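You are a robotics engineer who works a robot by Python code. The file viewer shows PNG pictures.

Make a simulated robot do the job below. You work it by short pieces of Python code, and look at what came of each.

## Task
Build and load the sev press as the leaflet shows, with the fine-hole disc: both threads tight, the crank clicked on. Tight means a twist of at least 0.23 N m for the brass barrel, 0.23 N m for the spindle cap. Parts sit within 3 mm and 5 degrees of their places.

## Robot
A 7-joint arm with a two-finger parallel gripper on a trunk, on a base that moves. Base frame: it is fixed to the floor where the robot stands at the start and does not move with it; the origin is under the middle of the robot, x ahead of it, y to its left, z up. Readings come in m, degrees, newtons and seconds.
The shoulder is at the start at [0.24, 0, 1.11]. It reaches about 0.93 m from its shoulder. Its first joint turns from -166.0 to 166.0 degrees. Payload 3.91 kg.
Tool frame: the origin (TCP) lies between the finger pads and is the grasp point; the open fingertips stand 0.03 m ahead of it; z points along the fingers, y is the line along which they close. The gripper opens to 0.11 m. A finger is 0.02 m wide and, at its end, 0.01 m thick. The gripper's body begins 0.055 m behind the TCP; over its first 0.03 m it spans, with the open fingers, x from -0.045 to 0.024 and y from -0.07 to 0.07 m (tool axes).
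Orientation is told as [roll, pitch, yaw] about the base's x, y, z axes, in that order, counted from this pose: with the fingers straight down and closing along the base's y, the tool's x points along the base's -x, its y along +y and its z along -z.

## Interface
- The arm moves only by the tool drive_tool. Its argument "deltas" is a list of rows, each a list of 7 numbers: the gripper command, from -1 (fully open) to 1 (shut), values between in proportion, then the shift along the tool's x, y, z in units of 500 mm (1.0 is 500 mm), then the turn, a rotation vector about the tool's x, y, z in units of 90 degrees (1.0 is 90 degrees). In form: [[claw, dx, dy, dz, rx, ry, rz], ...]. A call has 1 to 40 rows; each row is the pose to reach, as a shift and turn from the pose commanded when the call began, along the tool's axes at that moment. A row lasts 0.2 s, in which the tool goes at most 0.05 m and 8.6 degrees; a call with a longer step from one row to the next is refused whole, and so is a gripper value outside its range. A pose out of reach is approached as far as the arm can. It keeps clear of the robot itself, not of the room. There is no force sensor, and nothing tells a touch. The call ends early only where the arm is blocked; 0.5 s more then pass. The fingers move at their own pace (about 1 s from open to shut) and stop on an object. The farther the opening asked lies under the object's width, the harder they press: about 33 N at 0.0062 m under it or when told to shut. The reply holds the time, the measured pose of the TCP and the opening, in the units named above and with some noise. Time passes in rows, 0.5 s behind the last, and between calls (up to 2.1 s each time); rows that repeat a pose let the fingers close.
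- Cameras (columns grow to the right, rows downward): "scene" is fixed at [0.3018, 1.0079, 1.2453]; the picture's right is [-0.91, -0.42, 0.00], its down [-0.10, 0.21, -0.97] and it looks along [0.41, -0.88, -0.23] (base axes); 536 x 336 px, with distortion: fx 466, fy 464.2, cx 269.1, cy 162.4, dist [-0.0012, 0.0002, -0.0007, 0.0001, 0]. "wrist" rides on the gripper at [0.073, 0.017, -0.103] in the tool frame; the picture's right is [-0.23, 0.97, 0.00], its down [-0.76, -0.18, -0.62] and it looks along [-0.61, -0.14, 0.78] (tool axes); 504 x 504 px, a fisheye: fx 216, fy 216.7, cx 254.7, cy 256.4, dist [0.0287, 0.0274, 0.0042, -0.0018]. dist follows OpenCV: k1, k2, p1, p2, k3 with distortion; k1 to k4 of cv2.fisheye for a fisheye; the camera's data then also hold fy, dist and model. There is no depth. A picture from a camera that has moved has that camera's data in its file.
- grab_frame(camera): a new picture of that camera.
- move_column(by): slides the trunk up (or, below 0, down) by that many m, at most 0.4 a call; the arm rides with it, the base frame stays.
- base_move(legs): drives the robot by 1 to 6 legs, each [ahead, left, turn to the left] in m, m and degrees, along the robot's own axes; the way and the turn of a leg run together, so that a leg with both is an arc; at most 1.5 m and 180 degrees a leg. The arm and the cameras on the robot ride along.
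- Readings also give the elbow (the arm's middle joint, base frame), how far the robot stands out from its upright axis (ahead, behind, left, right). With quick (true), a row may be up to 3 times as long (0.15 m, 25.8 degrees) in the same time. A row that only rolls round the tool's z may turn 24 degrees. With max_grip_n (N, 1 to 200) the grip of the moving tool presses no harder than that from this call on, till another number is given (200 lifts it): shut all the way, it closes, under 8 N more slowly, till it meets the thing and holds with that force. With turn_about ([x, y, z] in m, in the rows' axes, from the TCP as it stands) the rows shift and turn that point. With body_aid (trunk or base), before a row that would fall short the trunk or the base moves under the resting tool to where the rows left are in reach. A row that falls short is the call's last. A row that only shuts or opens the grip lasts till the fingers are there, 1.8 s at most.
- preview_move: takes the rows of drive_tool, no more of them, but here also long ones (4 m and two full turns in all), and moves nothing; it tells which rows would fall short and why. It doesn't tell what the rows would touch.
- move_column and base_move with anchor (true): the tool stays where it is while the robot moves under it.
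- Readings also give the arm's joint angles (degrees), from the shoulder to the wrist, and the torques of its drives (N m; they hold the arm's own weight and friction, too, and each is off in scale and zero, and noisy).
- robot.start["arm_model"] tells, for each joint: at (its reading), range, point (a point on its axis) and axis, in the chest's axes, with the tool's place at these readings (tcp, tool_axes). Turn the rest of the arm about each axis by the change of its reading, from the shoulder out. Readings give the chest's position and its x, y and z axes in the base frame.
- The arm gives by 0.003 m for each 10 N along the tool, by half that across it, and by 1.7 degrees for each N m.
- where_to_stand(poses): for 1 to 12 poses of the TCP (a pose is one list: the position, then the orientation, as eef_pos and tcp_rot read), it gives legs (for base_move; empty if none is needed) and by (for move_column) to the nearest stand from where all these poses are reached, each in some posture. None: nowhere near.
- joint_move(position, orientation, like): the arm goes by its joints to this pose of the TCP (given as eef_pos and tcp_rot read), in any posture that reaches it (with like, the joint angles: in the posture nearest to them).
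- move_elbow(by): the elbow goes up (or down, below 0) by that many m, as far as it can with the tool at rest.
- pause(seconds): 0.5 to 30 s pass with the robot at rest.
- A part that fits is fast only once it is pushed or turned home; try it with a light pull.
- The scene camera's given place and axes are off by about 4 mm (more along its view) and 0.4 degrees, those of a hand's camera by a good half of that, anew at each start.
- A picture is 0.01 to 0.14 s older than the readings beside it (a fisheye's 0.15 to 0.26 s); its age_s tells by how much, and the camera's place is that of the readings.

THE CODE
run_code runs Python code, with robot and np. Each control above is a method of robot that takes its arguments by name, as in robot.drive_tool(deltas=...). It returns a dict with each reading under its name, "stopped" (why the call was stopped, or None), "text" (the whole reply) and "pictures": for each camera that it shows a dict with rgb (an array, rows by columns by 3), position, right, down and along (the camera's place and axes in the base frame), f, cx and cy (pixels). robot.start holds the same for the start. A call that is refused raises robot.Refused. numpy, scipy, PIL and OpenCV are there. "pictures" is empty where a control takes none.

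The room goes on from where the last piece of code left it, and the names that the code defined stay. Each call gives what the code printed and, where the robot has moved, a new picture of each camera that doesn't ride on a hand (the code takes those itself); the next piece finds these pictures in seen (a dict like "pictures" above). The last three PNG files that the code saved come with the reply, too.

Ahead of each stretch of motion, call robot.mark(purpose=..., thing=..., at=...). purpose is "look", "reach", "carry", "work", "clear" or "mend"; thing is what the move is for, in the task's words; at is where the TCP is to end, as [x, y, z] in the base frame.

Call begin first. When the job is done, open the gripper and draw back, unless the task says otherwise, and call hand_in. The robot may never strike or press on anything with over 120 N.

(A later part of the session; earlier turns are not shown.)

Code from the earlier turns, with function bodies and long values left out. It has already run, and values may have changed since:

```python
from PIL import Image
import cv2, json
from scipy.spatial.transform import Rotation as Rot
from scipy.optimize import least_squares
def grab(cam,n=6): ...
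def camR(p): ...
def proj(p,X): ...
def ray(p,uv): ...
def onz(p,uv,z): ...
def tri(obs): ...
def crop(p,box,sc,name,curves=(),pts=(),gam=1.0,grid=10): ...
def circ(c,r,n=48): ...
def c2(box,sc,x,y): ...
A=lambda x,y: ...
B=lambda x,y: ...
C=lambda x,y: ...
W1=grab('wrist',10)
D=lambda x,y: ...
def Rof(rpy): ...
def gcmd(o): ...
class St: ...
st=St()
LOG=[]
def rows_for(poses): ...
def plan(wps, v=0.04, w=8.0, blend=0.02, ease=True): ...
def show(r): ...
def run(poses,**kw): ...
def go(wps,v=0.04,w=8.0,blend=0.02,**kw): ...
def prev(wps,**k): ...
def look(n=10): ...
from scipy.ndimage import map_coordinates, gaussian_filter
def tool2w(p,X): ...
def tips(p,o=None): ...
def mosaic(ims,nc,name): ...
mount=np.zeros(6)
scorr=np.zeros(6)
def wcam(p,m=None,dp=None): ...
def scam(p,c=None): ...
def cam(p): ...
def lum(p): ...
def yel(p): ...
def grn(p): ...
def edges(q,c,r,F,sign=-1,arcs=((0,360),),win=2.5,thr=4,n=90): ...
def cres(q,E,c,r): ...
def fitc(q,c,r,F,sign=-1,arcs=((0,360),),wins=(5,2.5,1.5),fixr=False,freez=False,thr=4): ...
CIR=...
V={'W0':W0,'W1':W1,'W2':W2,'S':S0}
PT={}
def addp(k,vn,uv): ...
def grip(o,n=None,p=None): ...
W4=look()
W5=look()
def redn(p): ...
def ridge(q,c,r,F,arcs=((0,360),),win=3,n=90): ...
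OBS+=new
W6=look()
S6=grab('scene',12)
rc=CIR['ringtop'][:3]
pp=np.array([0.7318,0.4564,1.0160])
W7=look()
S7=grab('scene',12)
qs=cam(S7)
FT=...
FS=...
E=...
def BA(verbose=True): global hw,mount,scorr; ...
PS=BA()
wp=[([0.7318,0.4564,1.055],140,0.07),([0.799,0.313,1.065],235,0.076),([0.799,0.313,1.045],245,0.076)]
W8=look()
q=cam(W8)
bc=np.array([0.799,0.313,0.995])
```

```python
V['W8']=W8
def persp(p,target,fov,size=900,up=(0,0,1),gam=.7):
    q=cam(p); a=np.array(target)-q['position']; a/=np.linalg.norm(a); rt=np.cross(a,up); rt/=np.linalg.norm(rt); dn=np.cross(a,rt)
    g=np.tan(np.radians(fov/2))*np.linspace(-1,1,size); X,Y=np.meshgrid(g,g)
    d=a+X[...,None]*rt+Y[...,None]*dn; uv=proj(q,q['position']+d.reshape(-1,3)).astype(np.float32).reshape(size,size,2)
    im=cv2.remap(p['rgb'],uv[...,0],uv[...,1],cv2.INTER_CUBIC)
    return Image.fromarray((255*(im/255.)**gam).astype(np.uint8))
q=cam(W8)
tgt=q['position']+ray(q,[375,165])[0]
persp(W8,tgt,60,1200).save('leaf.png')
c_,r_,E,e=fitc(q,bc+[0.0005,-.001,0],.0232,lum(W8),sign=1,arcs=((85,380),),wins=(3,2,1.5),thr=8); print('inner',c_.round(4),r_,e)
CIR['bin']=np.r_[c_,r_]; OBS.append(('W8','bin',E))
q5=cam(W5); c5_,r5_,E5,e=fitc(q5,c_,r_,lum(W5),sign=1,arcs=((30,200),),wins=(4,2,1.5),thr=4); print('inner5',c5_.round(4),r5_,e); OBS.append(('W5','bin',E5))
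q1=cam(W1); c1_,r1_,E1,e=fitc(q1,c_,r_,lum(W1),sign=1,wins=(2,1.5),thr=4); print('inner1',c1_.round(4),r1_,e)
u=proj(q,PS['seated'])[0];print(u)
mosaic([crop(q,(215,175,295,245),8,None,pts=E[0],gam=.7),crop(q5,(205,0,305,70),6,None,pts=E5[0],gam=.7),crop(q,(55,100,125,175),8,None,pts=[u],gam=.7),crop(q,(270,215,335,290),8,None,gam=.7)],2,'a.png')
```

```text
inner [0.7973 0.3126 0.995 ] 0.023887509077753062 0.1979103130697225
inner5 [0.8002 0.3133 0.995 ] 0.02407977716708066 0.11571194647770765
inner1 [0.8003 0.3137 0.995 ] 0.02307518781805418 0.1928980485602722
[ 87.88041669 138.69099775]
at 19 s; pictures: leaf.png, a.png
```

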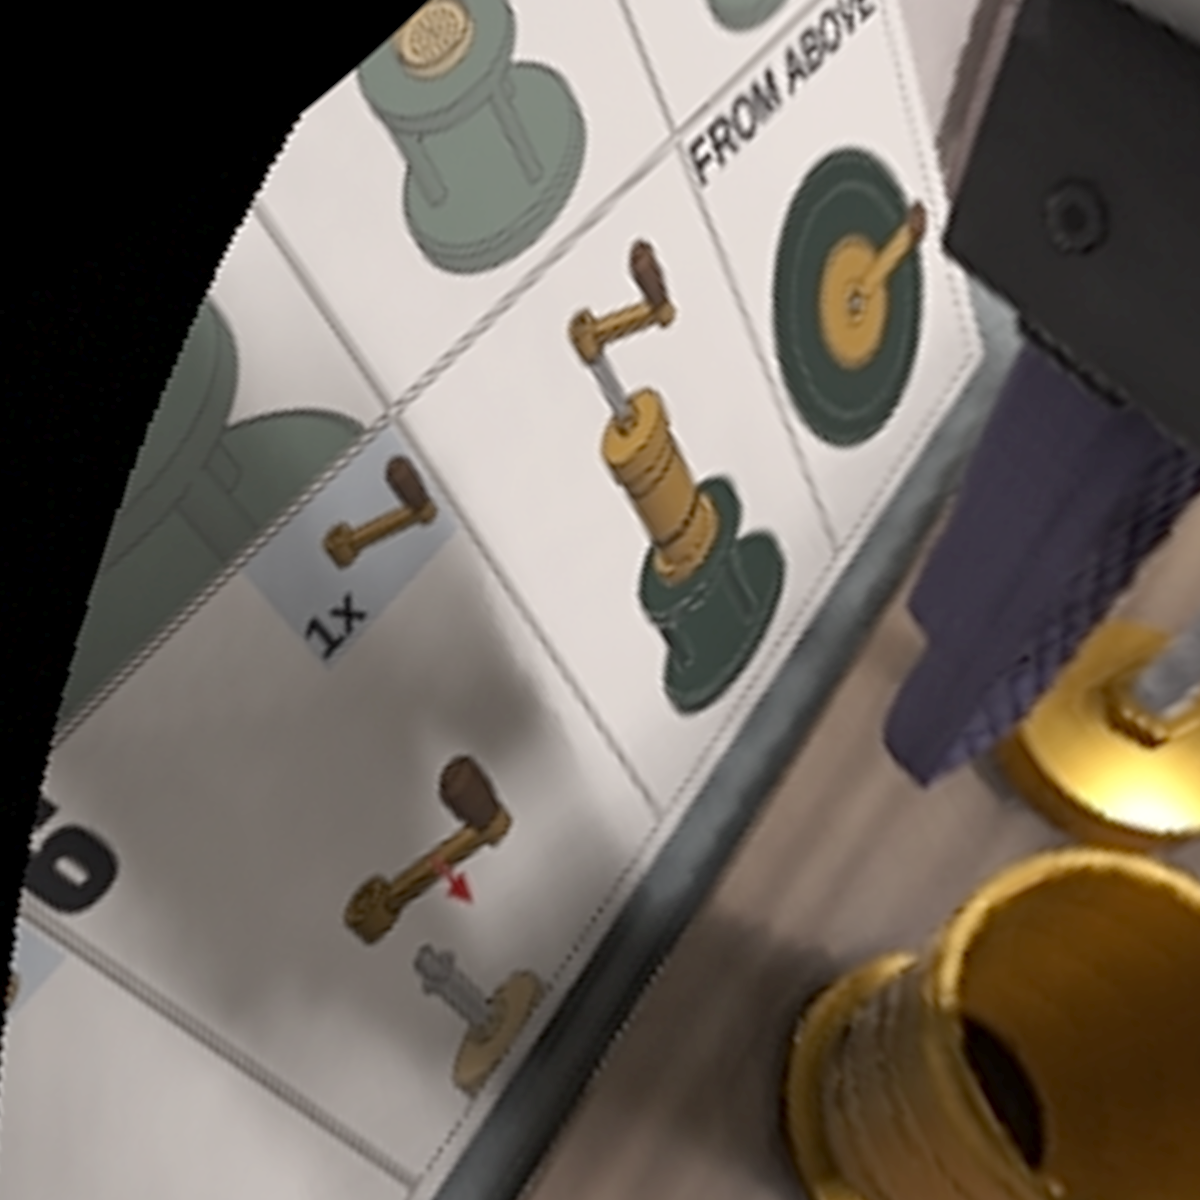

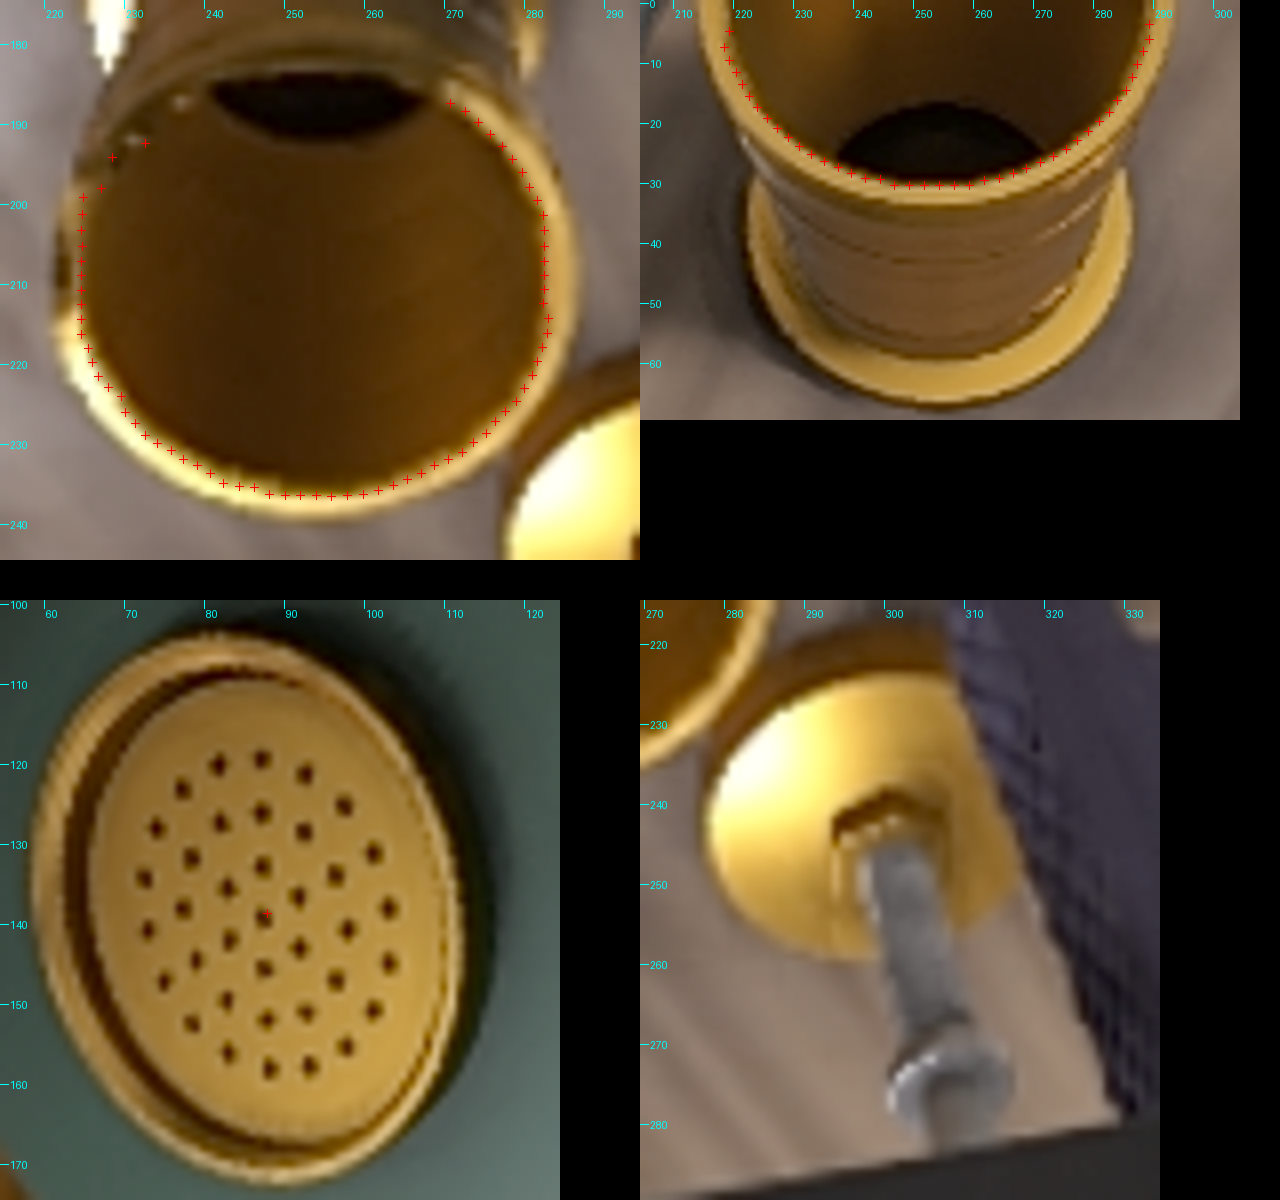

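```python
addp('seated','W8',c2((55,100),8,264,918-600))
addp('peg1','W8',[138.6,188.6]) if False else None
addp('peg3','W8',[200.6,127.8]); addp('peg3','W5',[233.6,108.3])
OBS.append(('W1','bin',E1))
OBS=[o for o in OBS if not(o[0]=='W7' and o[1]=='ringtop')]
PS=BA(False)
q=cam(W8); print('tcp',q['T'][0],'cmd',st.p)
for vn in ('W2','W3','W5','W6','W7','W8'):
    p=V[vn]; print(vn,((cam(p)['T'][0]-p['cmd'][0])*1e3).round(1))
```

```text
mount [ 3.15  0.98 -1.03] [-0.07  0.15  0.12] sd [0.37 0.31 0.41] [0.09 0.1  0.09] hw,delta [0.0099 0.0016]
scene [ 1.5 -3.3 -2.5] [ 0.31 -0.01 -0.04]
W0 [0.05 0.16 0.22] [ 0.04 -0.02 -0.01]; W1 [-1.24 -0.97  0.04] [-0.16  0.01  0.02]; W2 [0.12 0.24 0.01] [ 0.1  -0.04 -0.  ]; W3 [1.08 0.61 0.3 ] [ 0.01 -0.01 -0.  ]; W5 [-1.38 -0.75  0.38] [-0.03  0.01 -0.13]; W4 [ 0. -0.  0.] [-0.  0.  0.]; W7 [ 0.33 -0.06  0.21] [-0.01  0.01  0.01]; W6 [-0.17  0.44 -0.6 ] [0.01 0.01 0.  ]; W8 [ 0.72  0.15 -0.64] [ 0.03 -0.02  0.05]; 
bin [0.7989 0.3138 0.997  0.0235] [0.39 0.36 0.54 0.08]
fine [0.5791 0.2069 0.9026 0.025 ] [0.41 0.34 0.61 0.07]
ringtop [0.7322 0.4548 0.9878 0.0275] [0.37 0.37 0.41 0.09]
slot [0.5812 0.2916 0.9027 0.025 ] [0.38 0.34 0.53 0.06]
star [0.5744 0.1222 0.9023 0.025 ] [0.47 0.39 0.68 0.07]
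knob [0.6685 0.1158 0.9192]
dough [0.6793 0.2101 0.962 ]
barrel [0.7987 0.3131 0.9953]
peg1 [0.6722 0.3996 0.8994]
peg2 [0.6759 0.5139 0.8995]
hub [0.5877 0.5215 0.9099]
starc [0.5743 0.1224 0.9028]
held5 [0.7343 0.4548 1.0378]
seated [0.7322 0.4543 0.9847]
peg3 [0.7871 0.3951 0.899 ]
tcp [0.79902492 0.31244702 1.04526385] cmd [0.799 0.313 1.045]
W2 [-0.8  0.1  0.2]
W3 [-0.  -0.3  1.4]
W5 [-0.1 -0.8  1. ]
W6 [-0.6 -0.5  0.8]
W7 [-0.4 -0.9  0.3]
W8 [ 0.  -0.6  0.3]
at 19 s; pictures: none, as the robot has not moved
```

```python
robot.mark(purpose='reach',thing='brass barrel',at=[0.799,0.314,0.977])
ps=plan([([0.799,0.314,1.025],None,0.07),([0.799,0.314,0.977],None,0.066)],v=0.022,blend=0.008)
ps+=[(ps[-1][0],ps[-1][1],0.0)]*2
r=run(ps,max_grip_n=200)
W9=look(); S9=grab('scene',8); q=cam(W9)
crop(q,(180,135,330,300),7,'c.png',[circ(CIR['bin'][:3],.0235),circ(CIR['bin'][:3]-[0,0,.095],.033)],gam=.7)
```

```text
t 20.9 pos [0.8001, 0.3116, 0.977] rot [0.0, -0.1, -115.2] open 0.0517 stopped None
  err mm [ 1.1 -2.4 -0. ] q [-58.9, 106.0, 93.9, 96.4, 74.4, 84.5, -101.1] tau [-0.04, 16.12, -9.76, -1.94, 0.06, -0.02, 0.03] trunk [-0.625, 0.057]
at 21 s; pictures: scene, c.png
```

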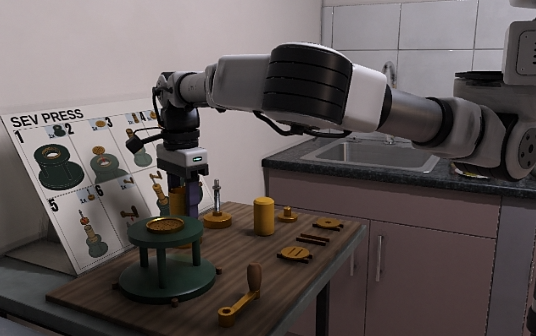

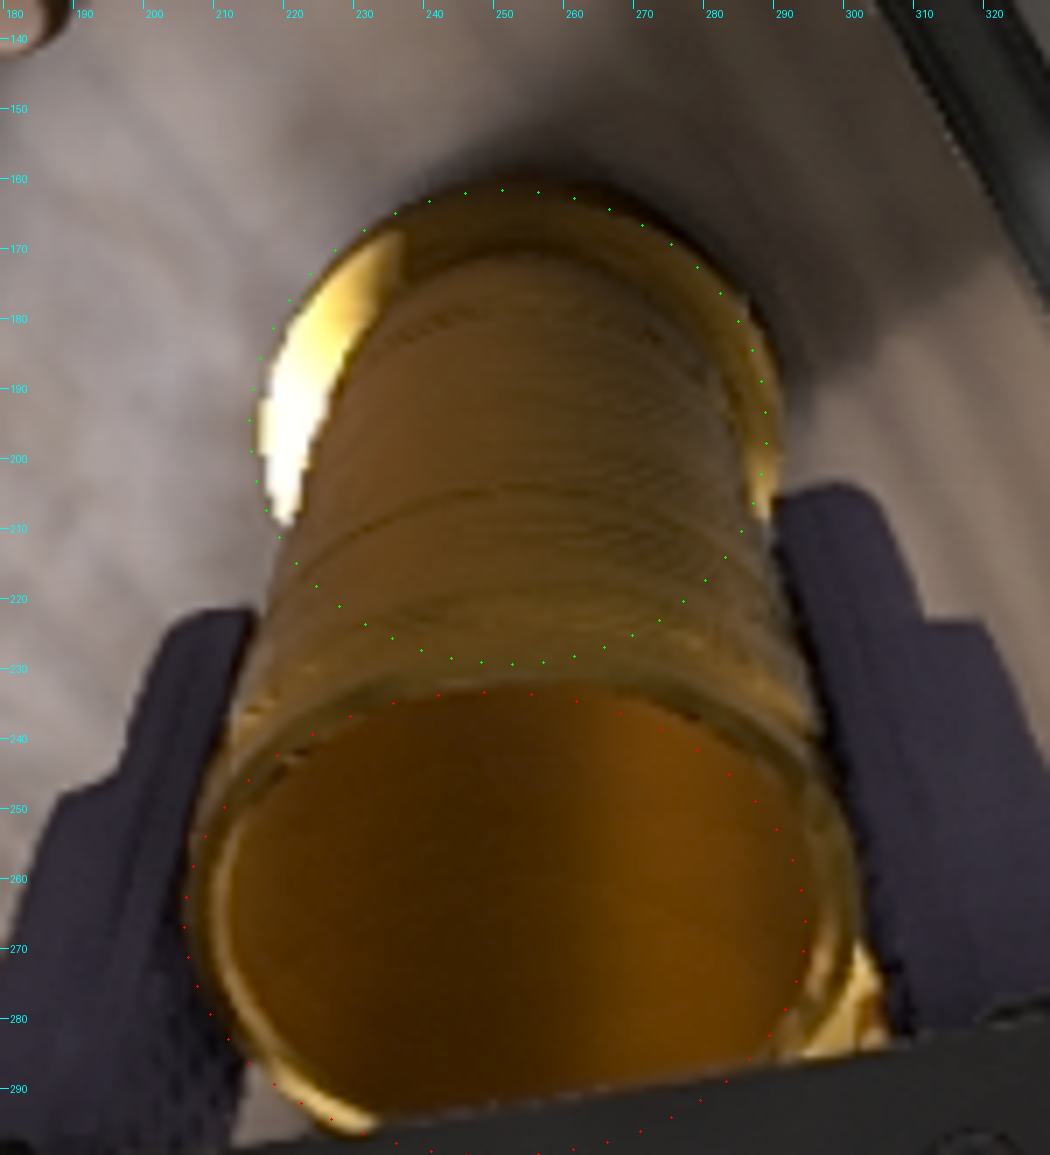

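```python
wp=[([0.799,0.314,1.11],262,None),([0.7325,0.4553,1.115],312,None),([0.7325,0.4553,1.090],320,None)]
prev(wp)
robot.mark(purpose='carry',thing='brass barrel',at=[0.7325,0.4553,1.090])
r=go(wp,v=0.028,w=8.0,blend=0.025)
W10=look(); S10=grab('scene',12); q=cam(W10); qs=cam(S10); rc=CIR['ringtop'][:3]
crop(q,(175,115,335,300),7,'c.png',[circ(rc,.0275),circ(rc-[0,0,.006],.058)],gam=.7)
crop(qs,(120,130,210,250),10,'a.png',[circ(rc,.0275)],gam=.7)
```

```text
every row is in reach
t 24.2 pos [0.7326, 0.4559, 1.0908] rot [0.0, 0.3, -40.2] open 0.0517 stopped None
  err mm [0.1 0.6 0.8] q [-78.1, 113.6, 84.2, 93.8, 66.1, 94.1, -157.6] tau [0.4, 16.78, -11.06, -2.99, -0.08, 0.04, 0.04] trunk [-0.625, 0.057]
at 24 s; pictures: scene, c.png, a.png
```

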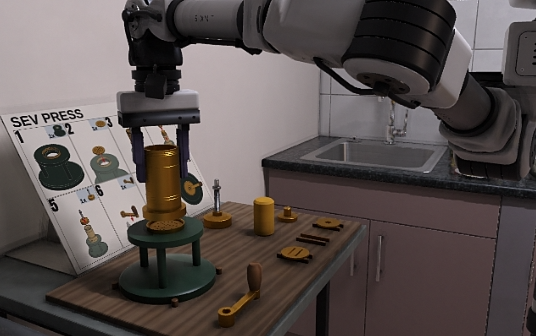

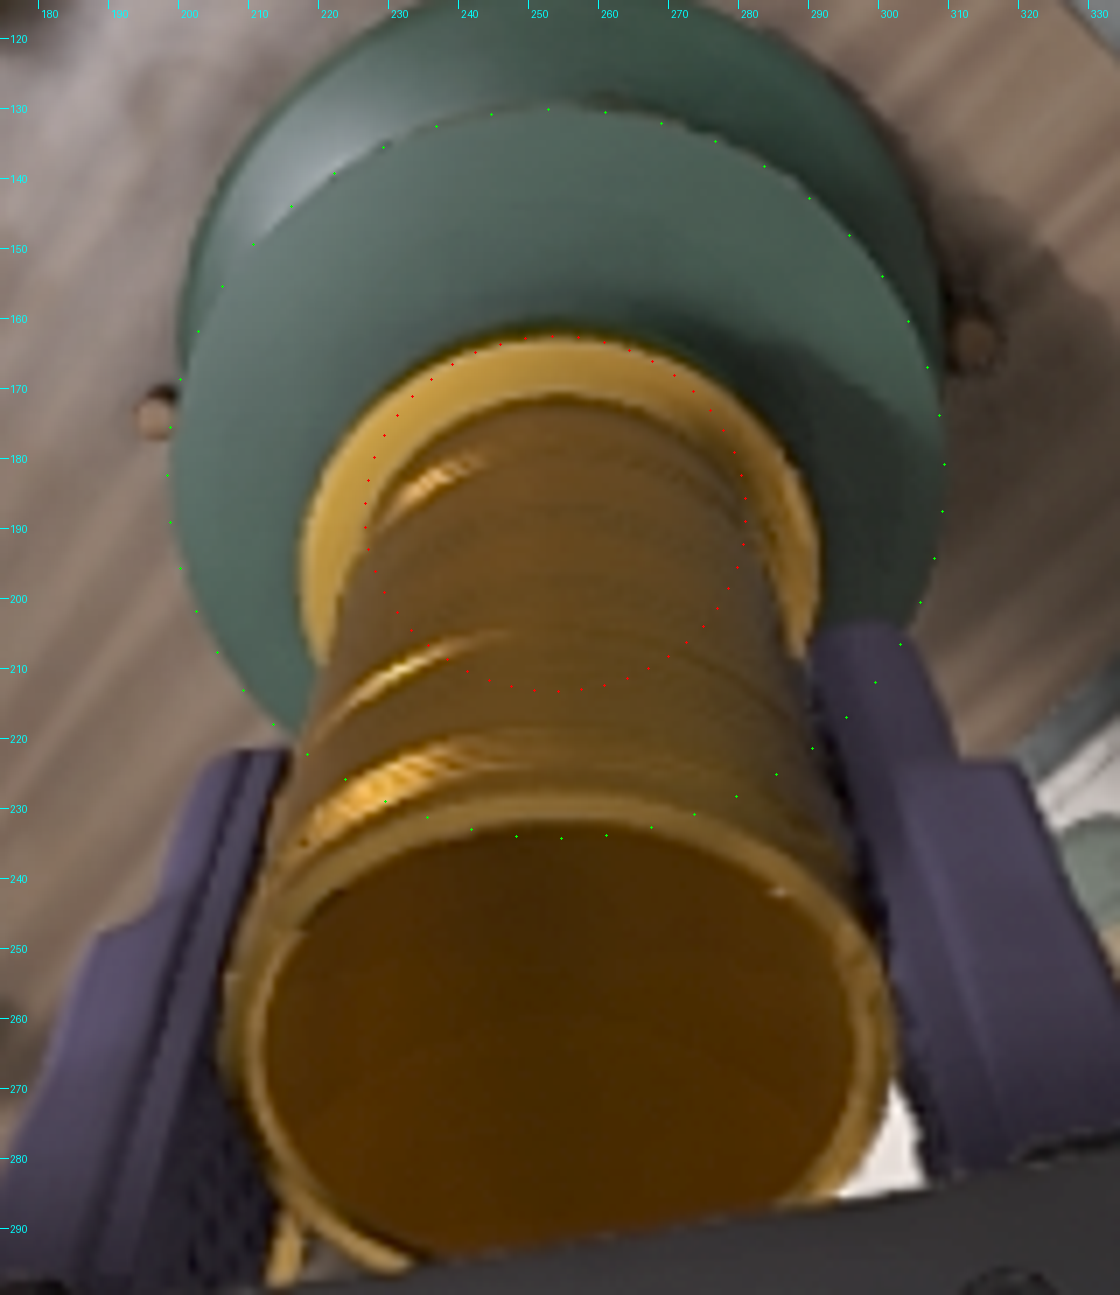

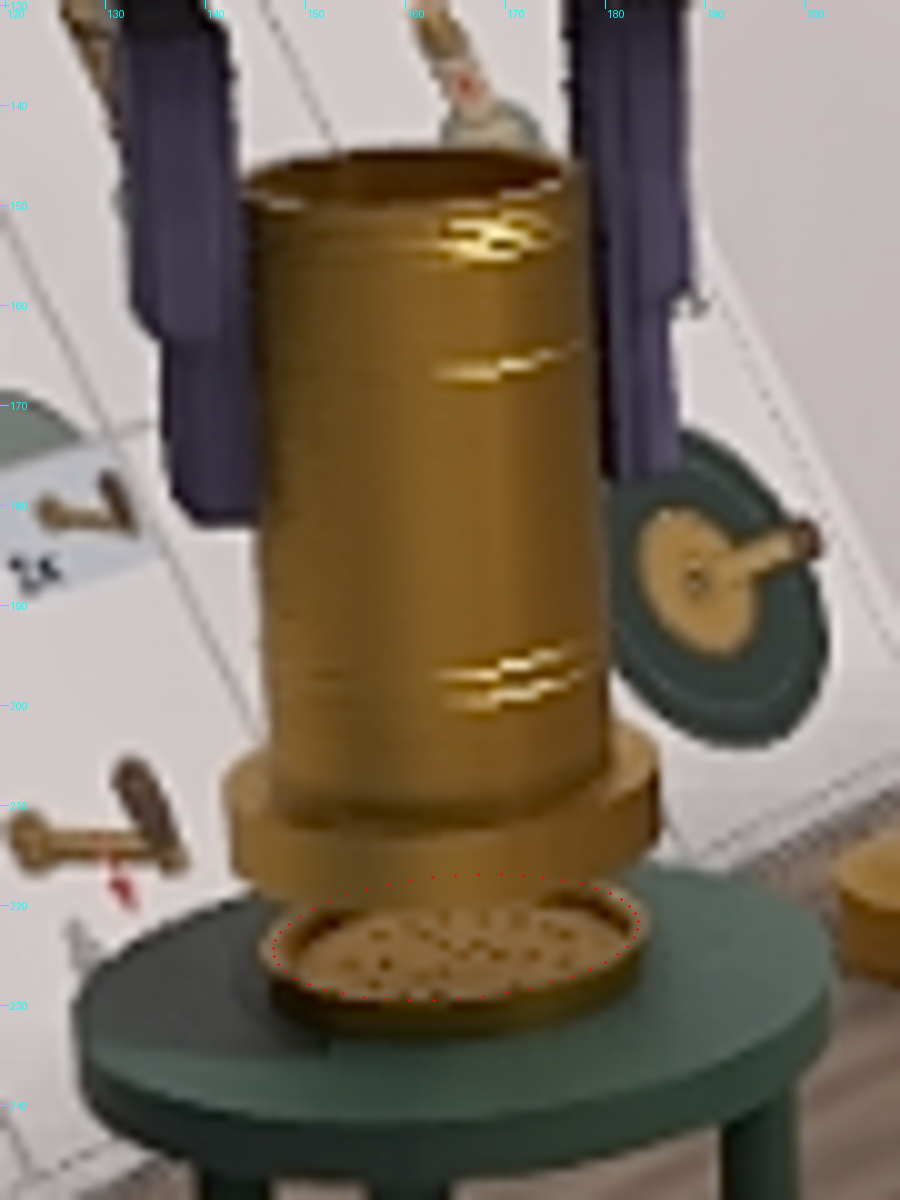

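```python
t,Rr=q['T']; print('tcp',t)
top,_,E1,e=fitc(q,t+[0,0,.020],.0235,lum(W10),sign=1,arcs=((25,265),),wins=(4,2,1.5),freez=True,thr=3); print('top',top.round(4),(top-t).round(4),e)
# collar radius from the view at the board
q8=cam(W8)
for vn,arcs,sg in (('W8',((-15,150),),-1),('W5',((30,200),),-1)):
    for dz in (.094,.096):
        c_,r_,E,e=fitc(cam(V[vn]),CIR['bin'][:3]-[0,0,dz],.033,lum(V[vn]),sign=sg,arcs=arcs,wins=(2,1.5)); print(vn,dz,c_.round(4),round(r_,4),round(e,2))
for dz in (.094,.096):
    col,r_,E2,e=fitc(q,top-[0,0,dz],.033,lum(W10),sign=-1,arcs=((60,245),),wins=(3,1.5)); print('collar',col.round(4),(col-t).round(4),round(r_,4),e)
for z in (.981,.9825):
    pl,r_,E3,e=fitc(q,[rc[0],rc[1],z],.058,grn(W10),sign=-1,arcs=((35,75),(225,275)),wins=(2.5,1.5),thr=1.5);print('plate',pl.round(4),round(r_,4),e)
pl,r_,E3,e=fitc(q,[rc[0],rc[1],.9818],.058,lum(W10),sign=0,arcs=((35,275),),wins=(2,1.2),thr=2);print('plate',pl.round(4),round(r_,4),e)
crop(q,(175,115,335,300),7,'c.png',pts=np.r_[E1[0],E2[0],E3[0]],gam=.7)
crop(qs,(130,190,200,245),16,'a.png',[circ(rc,.029),circ(col,.033),circ(col-[0,0,.012],.033)],gam=.7)
```

```text
tcp [0.7326 0.4559 1.0908]
top [0.733  0.4551 1.1064] [ 0.0004 -0.0008  0.0156] 0.26350665419906216
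W8 0.094 [0.798  0.3129 0.903 ] 0.0337 0.13
W8 0.096 [0.7975 0.3124 0.901 ] 0.0339 0.14
W5 0.094 [0.7989 0.3131 0.903 ] 0.0331 0.09
W5 0.096 [0.7992 0.3126 0.901 ] 0.0333 0.08
collar [0.7332 0.4547 1.0124] [ 0.0006 -0.0012 -0.0784] 0.034 0.13672569748627839
collar [0.7337 0.454  1.0104] [ 0.0011 -0.0019 -0.0804] 0.0343 0.13631539619982602
plate [0.7324 0.4549 0.981 ] 0.058 0.18820306620826413
plate [0.7327 0.4549 0.9825] 0.0576 0.25032953851522866
plate [0.7321 0.4552 0.9818] 0.0578 0.2196917182825294
at 24 s; pictures: c.png, a.png
```

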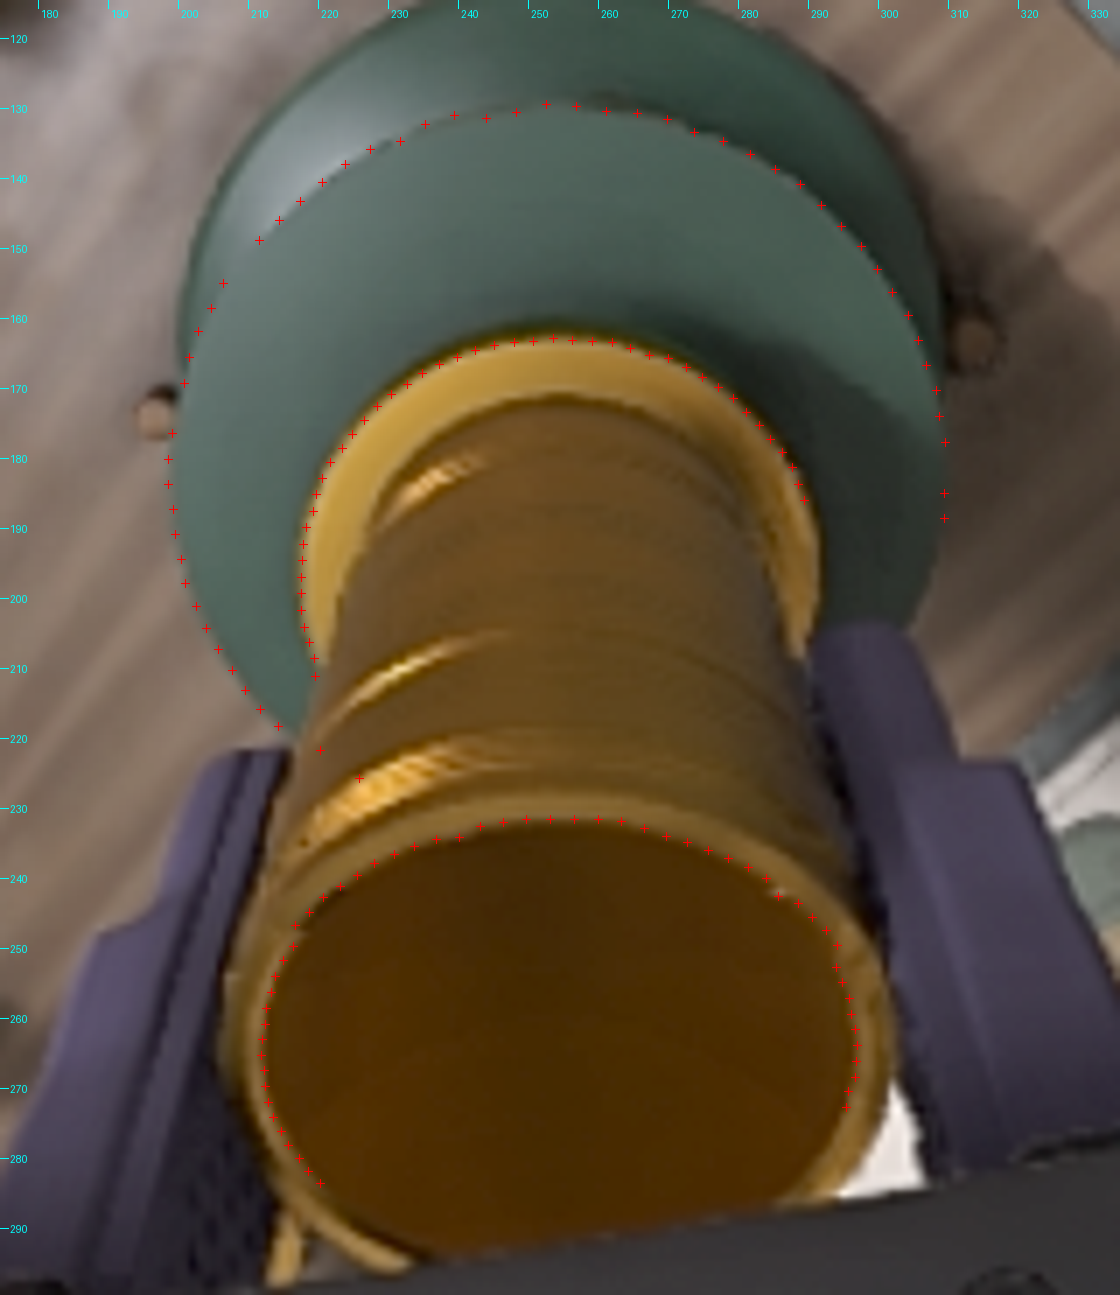

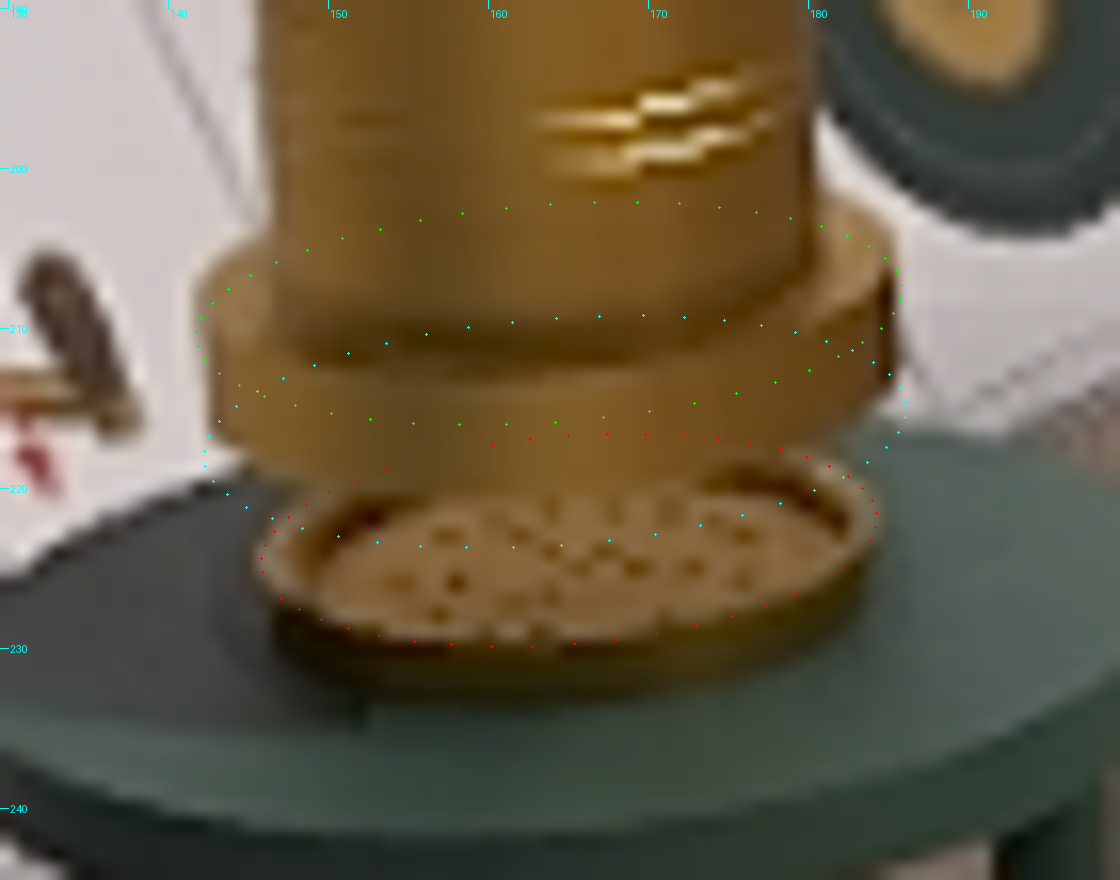

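```python
robot.mark(purpose='carry',thing='brass barrel',at=[0.7327,0.4543,1.070])
r=go([([0.7327,0.4543,1.080],None,None),([0.7327,0.4543,1.070],None,None)],v=0.007,blend=0.002)
W11=look(); S11=grab('scene',12); q=cam(W11); qs=cam(S11)
crop(q,(175,115,335,300),6,'c.png',[circ(rc-[0,0,.006],.058)],gam=.7)
crop(qs,(130,190,200,245),16,'a.png',[circ(rc-[0,0,.006],.033),circ(rc+[0,0,.006],.033)],gam=.7)
```

```text
t 25.5 pos [0.734, 0.4539, 1.0718] rot [0.2, 0.1, -40.2] open 0.0517 stopped None
  err mm [ 1.3 -0.4  1.8] q [-78.3, 112.4, 85.4, 95.5, 67.4, 92.2, -158.3] tau [1.63, 14.62, -10.07, -2.06, -0.21, -0.61, 0.05] trunk [-0.625, 0.057]
at 26 s; pictures: scene, c.png, a.png
```

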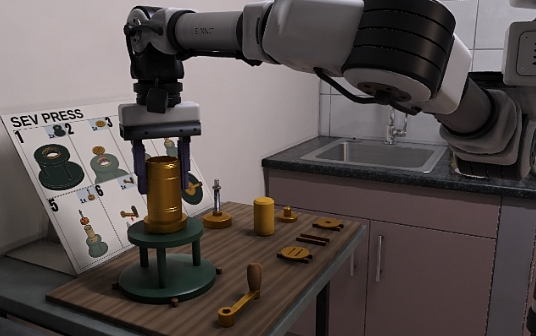

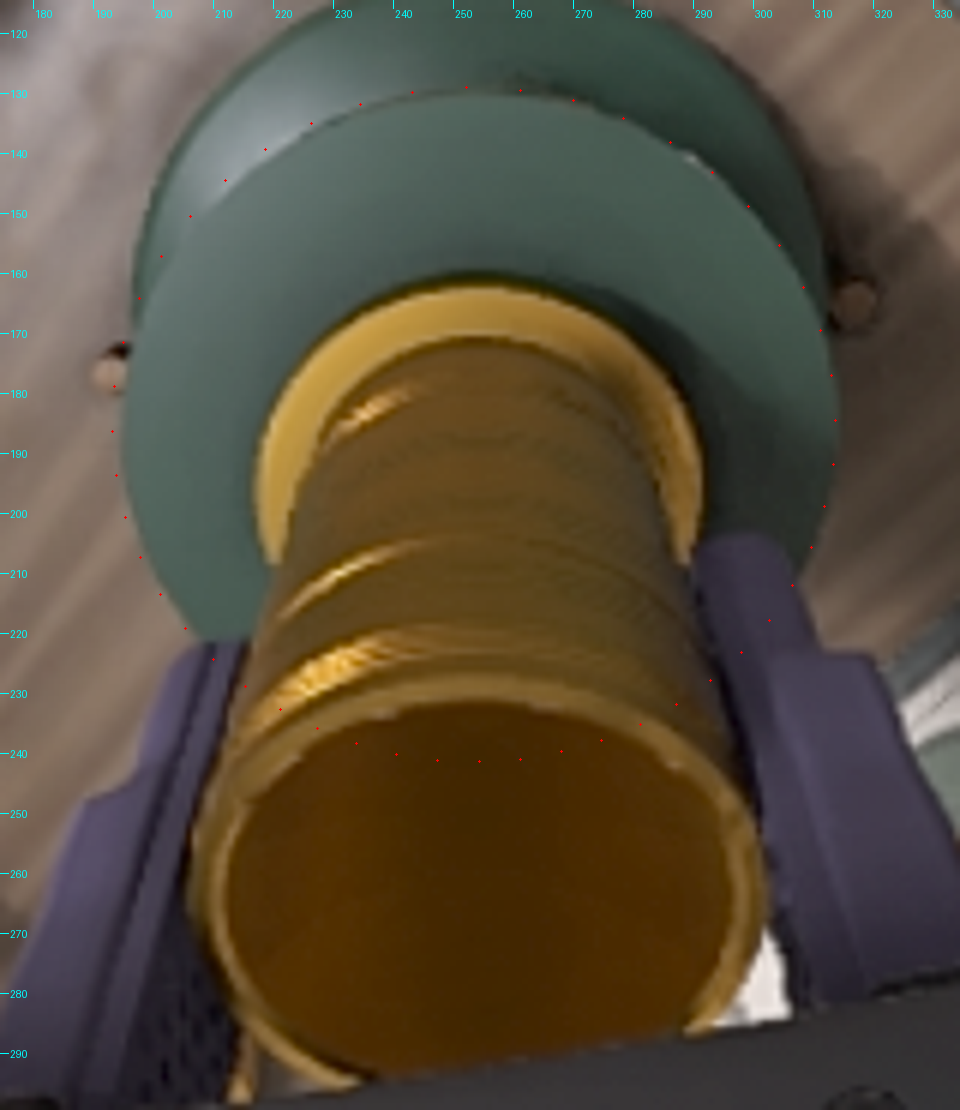

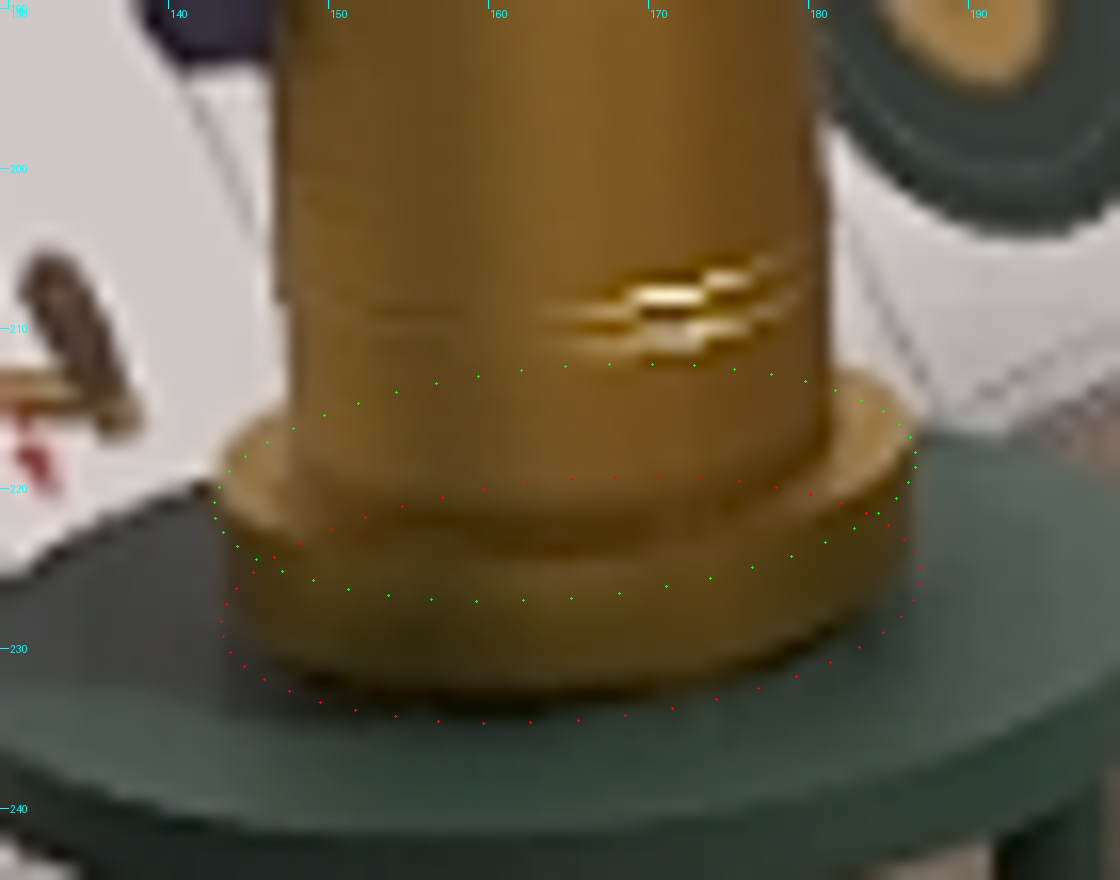

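```python
AM=robot.start['arm_model']
def FK(qd,chest):
    R=np.eye(3);t=np.zeros(3);ax=[];pt=[]
    for i in range(7):
        a=R@np.array(AM['axis'][i]);p=R@np.array(AM['point'][i])+t; ax.append(a);pt.append(p+chest)
        Q_=Rot.from_rotvec(a*np.radians(qd[i]-AM['at'][i])).as_matrix(); R=Q_@R; t=Q_@(t-p)+p
    return R@np.array(AM['tcp'])+t+chest,np.array(ax),np.array(pt)
def wrench(r,tau0):
    x,ax,pt=FK(r['joint angles'],np.array(r['chest position']))
    J=np.c_[np.cross(ax,x-pt),ax]; d=np.array(r['joint torques'])-tau0
    Wt=1/np.array([.3,.3,.3,.2,.06,.06,.04])
    w=np.linalg.lstsq(J*Wt[:,None],d*Wt,rcond=None)[0]; return w.round(2)  # wrench that the hand exerts
print(wrench(LOG[-1][3],np.array(LOG[-2][3]['joint torques'])))
print('disc touch',wrench(LOG[5][3],np.array(LOG[4][3]['joint torques'])))
for L in LOG:
    x,_,_=FK(L[3]['joint angles'],np.array(L[3]['chest position'])); print(((x-L[0])*1e3).round(1),((np.array(L[3]['eef_pos'])-L[0])*1e3).round(1),L[3]['chest position'])
t,Rr=q['T']
col,r_,E2,e=fitc(q,[t[0],t[1],t[2]-.0753],.033,lum(W11),sign=-1,arcs=((60,245),),wins=(3,1.5)); print('collar',col.round(4),(col-t).round(4),round(r_,4),e)
pl,r_,E3,e=fitc(q,[rc[0],rc[1],col[2]-.0155],.058,lum(W11),sign=0,arcs=((35,275),),wins=(2,1.2),thr=2);print('plate',pl.round(4),round(r_,4),e)
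```

```text
[ 1.87 -1.65 -5.54 -0.   -0.2  -0.01]
disc touch [ 4.26  0.06 -7.29 -0.07  0.96 -0.04]
[-1.3  0.2 -0.3] [-0.9 -0.1  0.2] [0.1799, 0.2196, 1.1111]
[-1.4 -0.7 -0.1] [-1.1 -0.9  1.1] [0.1799, 0.2196, 1.1111]
[-0.4 -0.9 -0.2] [ 0.  -1.5  0. ] [0.1799, 0.2196, 1.1111]
[ 0.8 -1.1  0.4] [ 1.3 -0.   0.6] [0.1809, 0.2194, 1.1096]
[ 0.3 -0.5 -0.6] [-0.4 -0.9  1.4] [0.1809, 0.2194, 1.1096]
[-0.5 -0.4  2.1] [-0.8 -0.5  4.1] [0.1805, 0.2193, 1.1098]
[ 0.  -0.3 -0.2] [-0.7 -0.8  0.1] [0.1806, 0.2193, 1.1096]
[ 0.7 -1.   0.2] [-0.7 -0.7  0.9] [0.1803, 0.2196, 1.111]
[ 0.2 -1.6  1.6] [ 1.1 -2.4 -0. ] [0.18, 0.2186, 1.1117]
[-0.2  0.5  0.7] [0.1 0.6 0.8] [0.1801, 0.2193, 1.1103]
[-0.1 -0.1  2.4] [ 1.3 -0.4  1.8] [0.1799, 0.2193, 1.1105]
collar [0.7338 0.454  0.9965] [-0.0002  0.0001 -0.0753] 0.0333 0.09710681424319194
plate [0.7333 0.4547 0.981 ] 0.0579 0.19467052336761556
at 26 s; pictures: none, as the robot has not moved
```

```python
def twist(deg,p=None,step=15,first=7):
    p=st.p.copy() if p is None else np.array(p); y0=st.rpy[2]; a=[min(first,deg)]
    rest=deg-a[0]; n=int(np.ceil(rest/step))
    if n>=3:
        wt=np.ones(n+1); wt[-1]=.4; wt[-2]=.8; a+=list(a[0]+np.cumsum(wt)/wt.sum()*rest)
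    elif n>0: a+=list(a[0]+np.arange(1,n+1)/n*rest)
    return run([(p,np.r_[st.rpy[:2],y0-x],st.o) for x in a])
tauB=np.array(LOG[-2][3]['joint torques'])
robot.mark(purpose='work',thing='brass barrel',at=[0.7324,0.4546,1.068])
r=twist(175,[0.7324,0.4546,1.0680])
print(wrench(r,tauB))
S12=grab('scene',12); qs=cam(S12)
mosaic([crop(cam(S11),(110,190,230,310),6,None,[circ(rc-[0,0,.006],.033)],gam=.7),crop(qs,(110,190,230,310),6,None,[circ(rc-[0,0,.006],.033)],gam=.7)],2,'a.png')
```

```text
t 28.7 pos [0.7318, 0.4556, 1.0698] rot [0.1, 0.1, 145.1] open 0.0517 stopped None
  err mm [-0.6  1.   1.8] q [-77.1, 103.3, 77.6, 95.6, 75.2, 100.7, 13.6] tau [4.36, 13.92, -9.07, -0.23, -0.68, -0.82, 0.15] trunk [-0.625, 0.057]
[ 2.37 -7.13 -8.72  0.58 -0.11 -0.11]
at 29 s; pictures: scene, a.png
```

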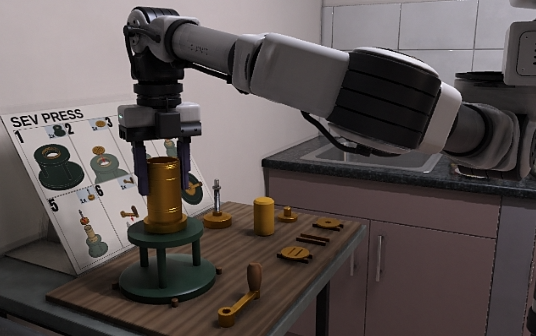

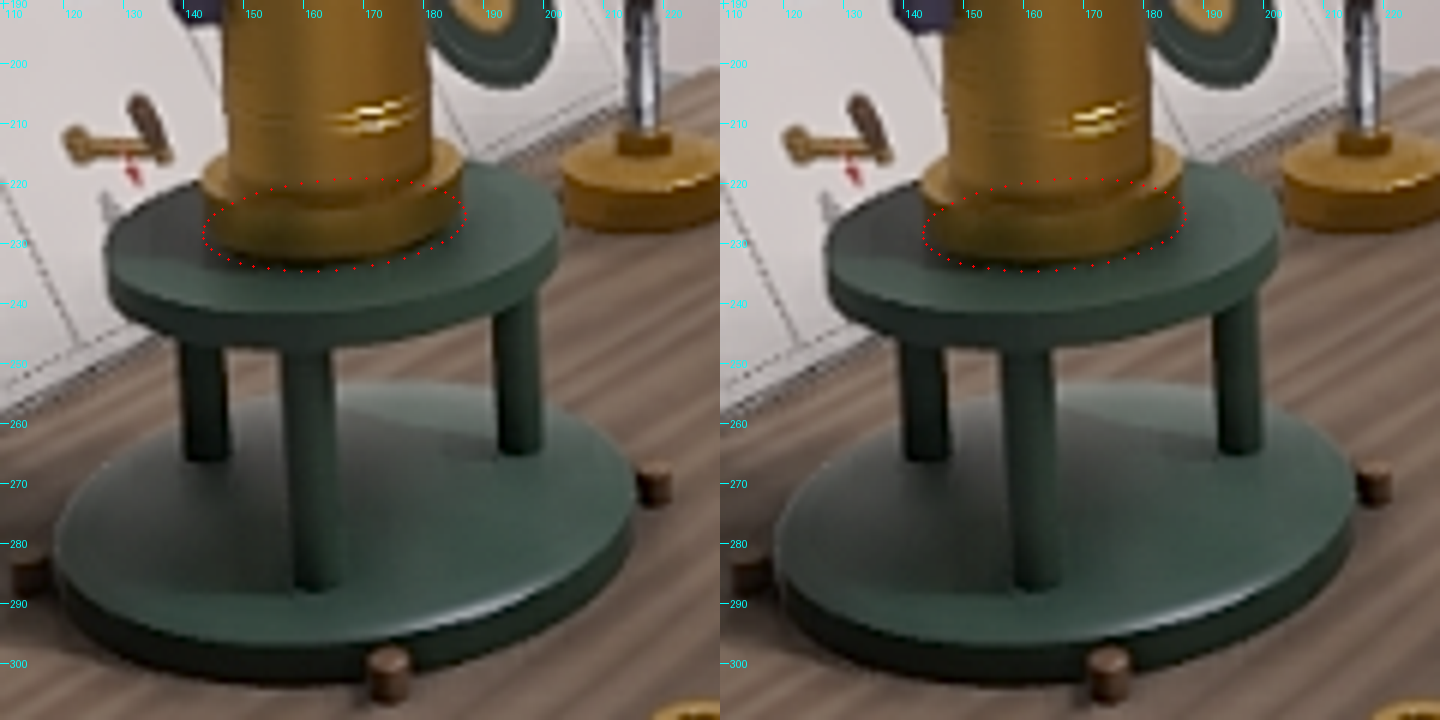

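```python
def shift(pa,pb,box,F=lum):
    a,b=F(pa),F(pb); x0,y0,x1,y1=box; X,Y=np.meshgrid(np.arange(x0,x1),np.arange(y0,y1)); ta=a[y0:y1,x0:x1]
    def f(x): return (map_coordinates(b,[Y+x[1],X+x[0]],order=3)*x[2]+x[3]-ta).ravel()
    return least_squares(f,[0,0,1,0],loss='soft_l1',f_scale=3).x[:2].round(2)
def status(Sa,Sb):
    print('collar L',shift(Sa,Sb,(141,211,149,221)),'R',shift(Sa,Sb,(180,210,188,219)),'bottom',shift(Sa,Sb,(152,228,178,238)),'leg',shift(Sa,Sb,(152,252,170,292)),'plate',shift(Sa,Sb,(124,218,140,244)))
status(S11,S12)
r=twist(85,[0.7322,0.4553,1.0675],step=12)
print(wrench(r,tauB)); S13=grab('scene',12); status(S11,S13)
```

```text
collar L [0.08 0.05] R [0.04 0.31] bottom [0.42 0.19] leg [ 0.01 -0.04] plate [-0. -0.]
t 30.8 pos [0.7322, 0.4547, 1.0704] rot [0.1, 0.0, 60.3] open 0.0517 stopped None
  err mm [ 0.  -0.6  2.9] q [-76.9, 102.7, 77.2, 95.4, 75.8, 101.2, 98.4] tau [2.44, 13.9, -8.35, 0.06, -0.83, 0.26, 0.16] trunk [-0.625, 0.057]
[-3.48 -5.92 -8.99  0.59 -0.24 -0.12]
collar L [0.07 0.01] R [0.1  0.73] bottom [0.48 0.27] leg [ 0.03 -0.06] plate [ 0.01 -0.  ]
at 31 s; pictures: scene
```

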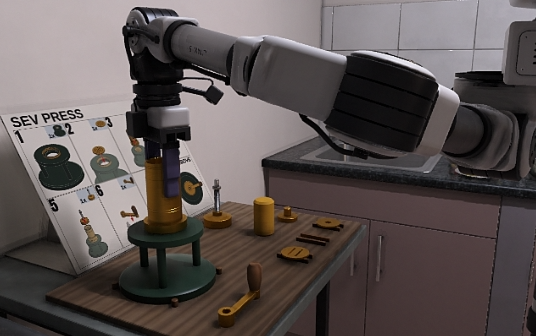

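```python
r=twist(34,[0.7325,0.4558,1.0675],step=9)
print(wrench(r,tauB)); S14=grab('scene',12); status(S11,S14)
if r['joint torques'][6]<0.33:
    r=twist(34,None,step=9)
    print(wrench(r,tauB)); S14=grab('scene',12); status(S11,S14)
mosaic([crop(cam(S11),(130,190,200,245),10,None,[circ(rc-[0,0,.006],.033)],gam=.7),crop(cam(S14),(130,190,200,245),10,None,[circ(rc-[0,0,.006],.033)],gam=.7)],2,'a.png')
```

```text
t 32.0 pos [0.7326, 0.4544, 1.0702] rot [0.0, 0.1, 26.0] open 0.0517 stopped None
  err mm [ 0.1 -1.4  2.7] q [-76.9, 103.2, 78.0, 95.5, 75.4, 100.4, 132.8] tau [0.92, 13.81, -7.95, -1.14, -0.13, 0.12, 0.17] trunk [-0.625, 0.057]
[-2.56 -2.1  -9.6   0.42 -0.44 -0.13]
collar L [0.09 0.01] R [0.11 0.82] bottom [0.62 0.39] leg [ 0.03 -0.05] plate [ 0.01 -0.  ]
t 33.3 pos [0.7326, 0.4539, 1.0696] rot [0.0, 0.2, -8.0] open 0.0517 stopped None
  err mm [ 0.1 -1.9  2.1] q [-76.4, 100.9, 75.9, 95.6, 77.5, 102.8, 166.1] tau [0.35, 14.66, -8.72, -1.02, 0.02, 0.26, 0.15] trunk [-0.625, 0.057]
[-5.33 -2.32 -7.99  0.67 -0.94 -0.11]
collar L [0.06 0.04] R [0.11 0.9 ] bottom [0.66 0.34] leg [ 0.03 -0.03] plate [ 0.01 -0.01]
at 33 s; pictures: scene, a.png
```

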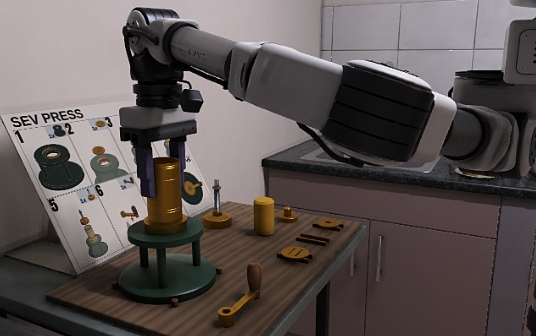

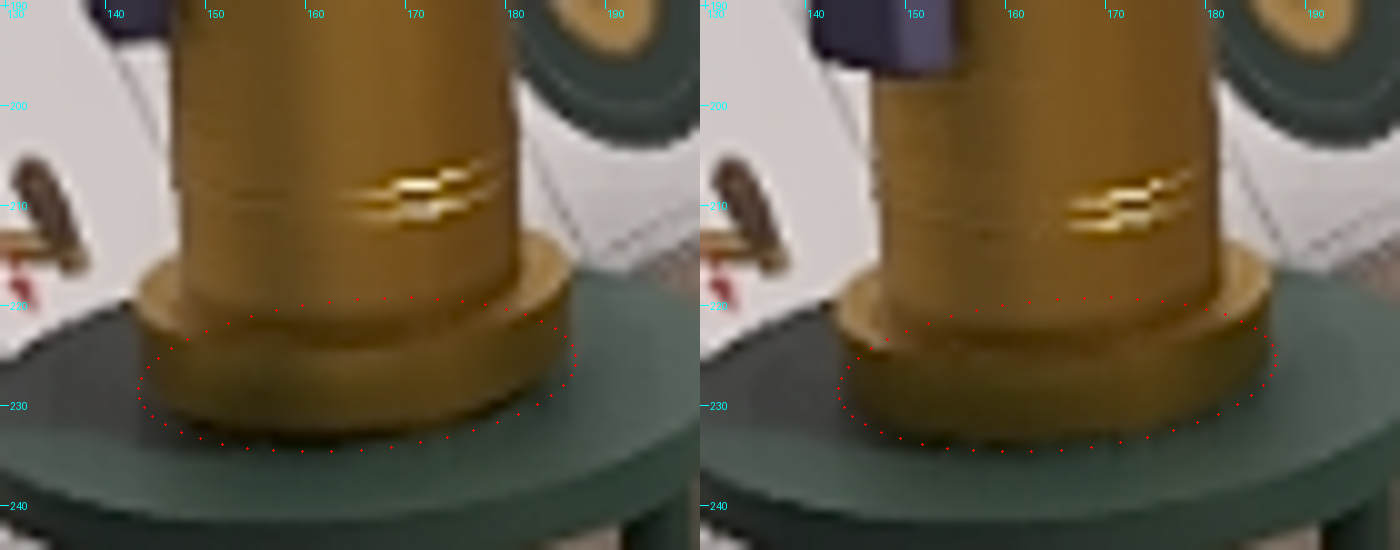

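```python
def regrip(deg,p,o,n=None):
    p=np.array(p); y0=st.rpy[2]
    run([(p,st.rpy,o)]*2)
    k=int(np.ceil(deg/22))+1; wt=np.ones(k); wt[0]=.5; wt[-1]=.45; a=np.cumsum(wt)/wt.sum()*deg
    ps=[(p,np.r_[st.rpy[:2],y0+x],o) for x in a]; ps+=[(p,ps[-1][1],0.0)]*2
    return run(ps) if n is None else run(ps,max_grip_n=n)
robot.mark(purpose='work',thing='brass barrel',at=[0.7325,0.4549,1.069])
r=regrip(270,[0.7325,0.4549,1.069],0.066)
tauC=np.array(r['joint torques'])
S15=grab('scene',12); status(S11,S15)
r=twist(60,[0.7325,0.4549,1.0675],step=10)
print(wrench(r,tauC)); S15=grab('scene',12); status(S11,S15)
```

```text
t 34.0 pos [0.7329, 0.4535, 1.069] rot [0.0, 0.2, -8.0] open 0.0657 stopped None
  err mm [ 0.4 -1.4  0. ] q [-76.5, 100.8, 75.9, 95.9, 77.5, 102.7, 166.0] tau [0.35, 15.76, -9.64, -1.19, 0.03, -0.01, 0.04] trunk [-0.625, 0.057]
t 38.3 pos [0.733, 0.4537, 1.0693] rot [0.2, -0.2, -98.0] open 0.0516 stopped None
  err mm [ 0.5 -1.2  0.3] q [-78.5, 111.5, 85.0, 95.7, 67.9, 92.5, -100.8] tau [0.64, 15.16, -9.31, -2.73, 0.02, 0.04, 0.09] trunk [-0.625, 0.057]
collar L [0.12 0.05] R [0.13 0.87] bottom [0.66 0.3 ] leg [ 0.03 -0.03] plate [ 0.02 -0.01]
t 40.2 pos [0.7328, 0.4539, 1.0689] rot [0.2, -0.3, -157.9] open 0.0516 stopped None
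  err mm [ 0.3 -1.   1.4] q [-77.6, 106.2, 80.4, 95.6, 72.6, 97.7, -42.6] tau [1.8, 14.39, -8.89, -1.21, -0.2, -0.17, 0.12] trunk [-0.625, 0.057]
[-1.75 -3.36 -3.09  0.41 -0.48 -0.03]
collar L [0.08 0.04] R [0.15 1.09] bottom [0.53 0.44] leg [ 0.03 -0.07] plate [ 0.02 -0.  ]
at 40 s; pictures: scene
```

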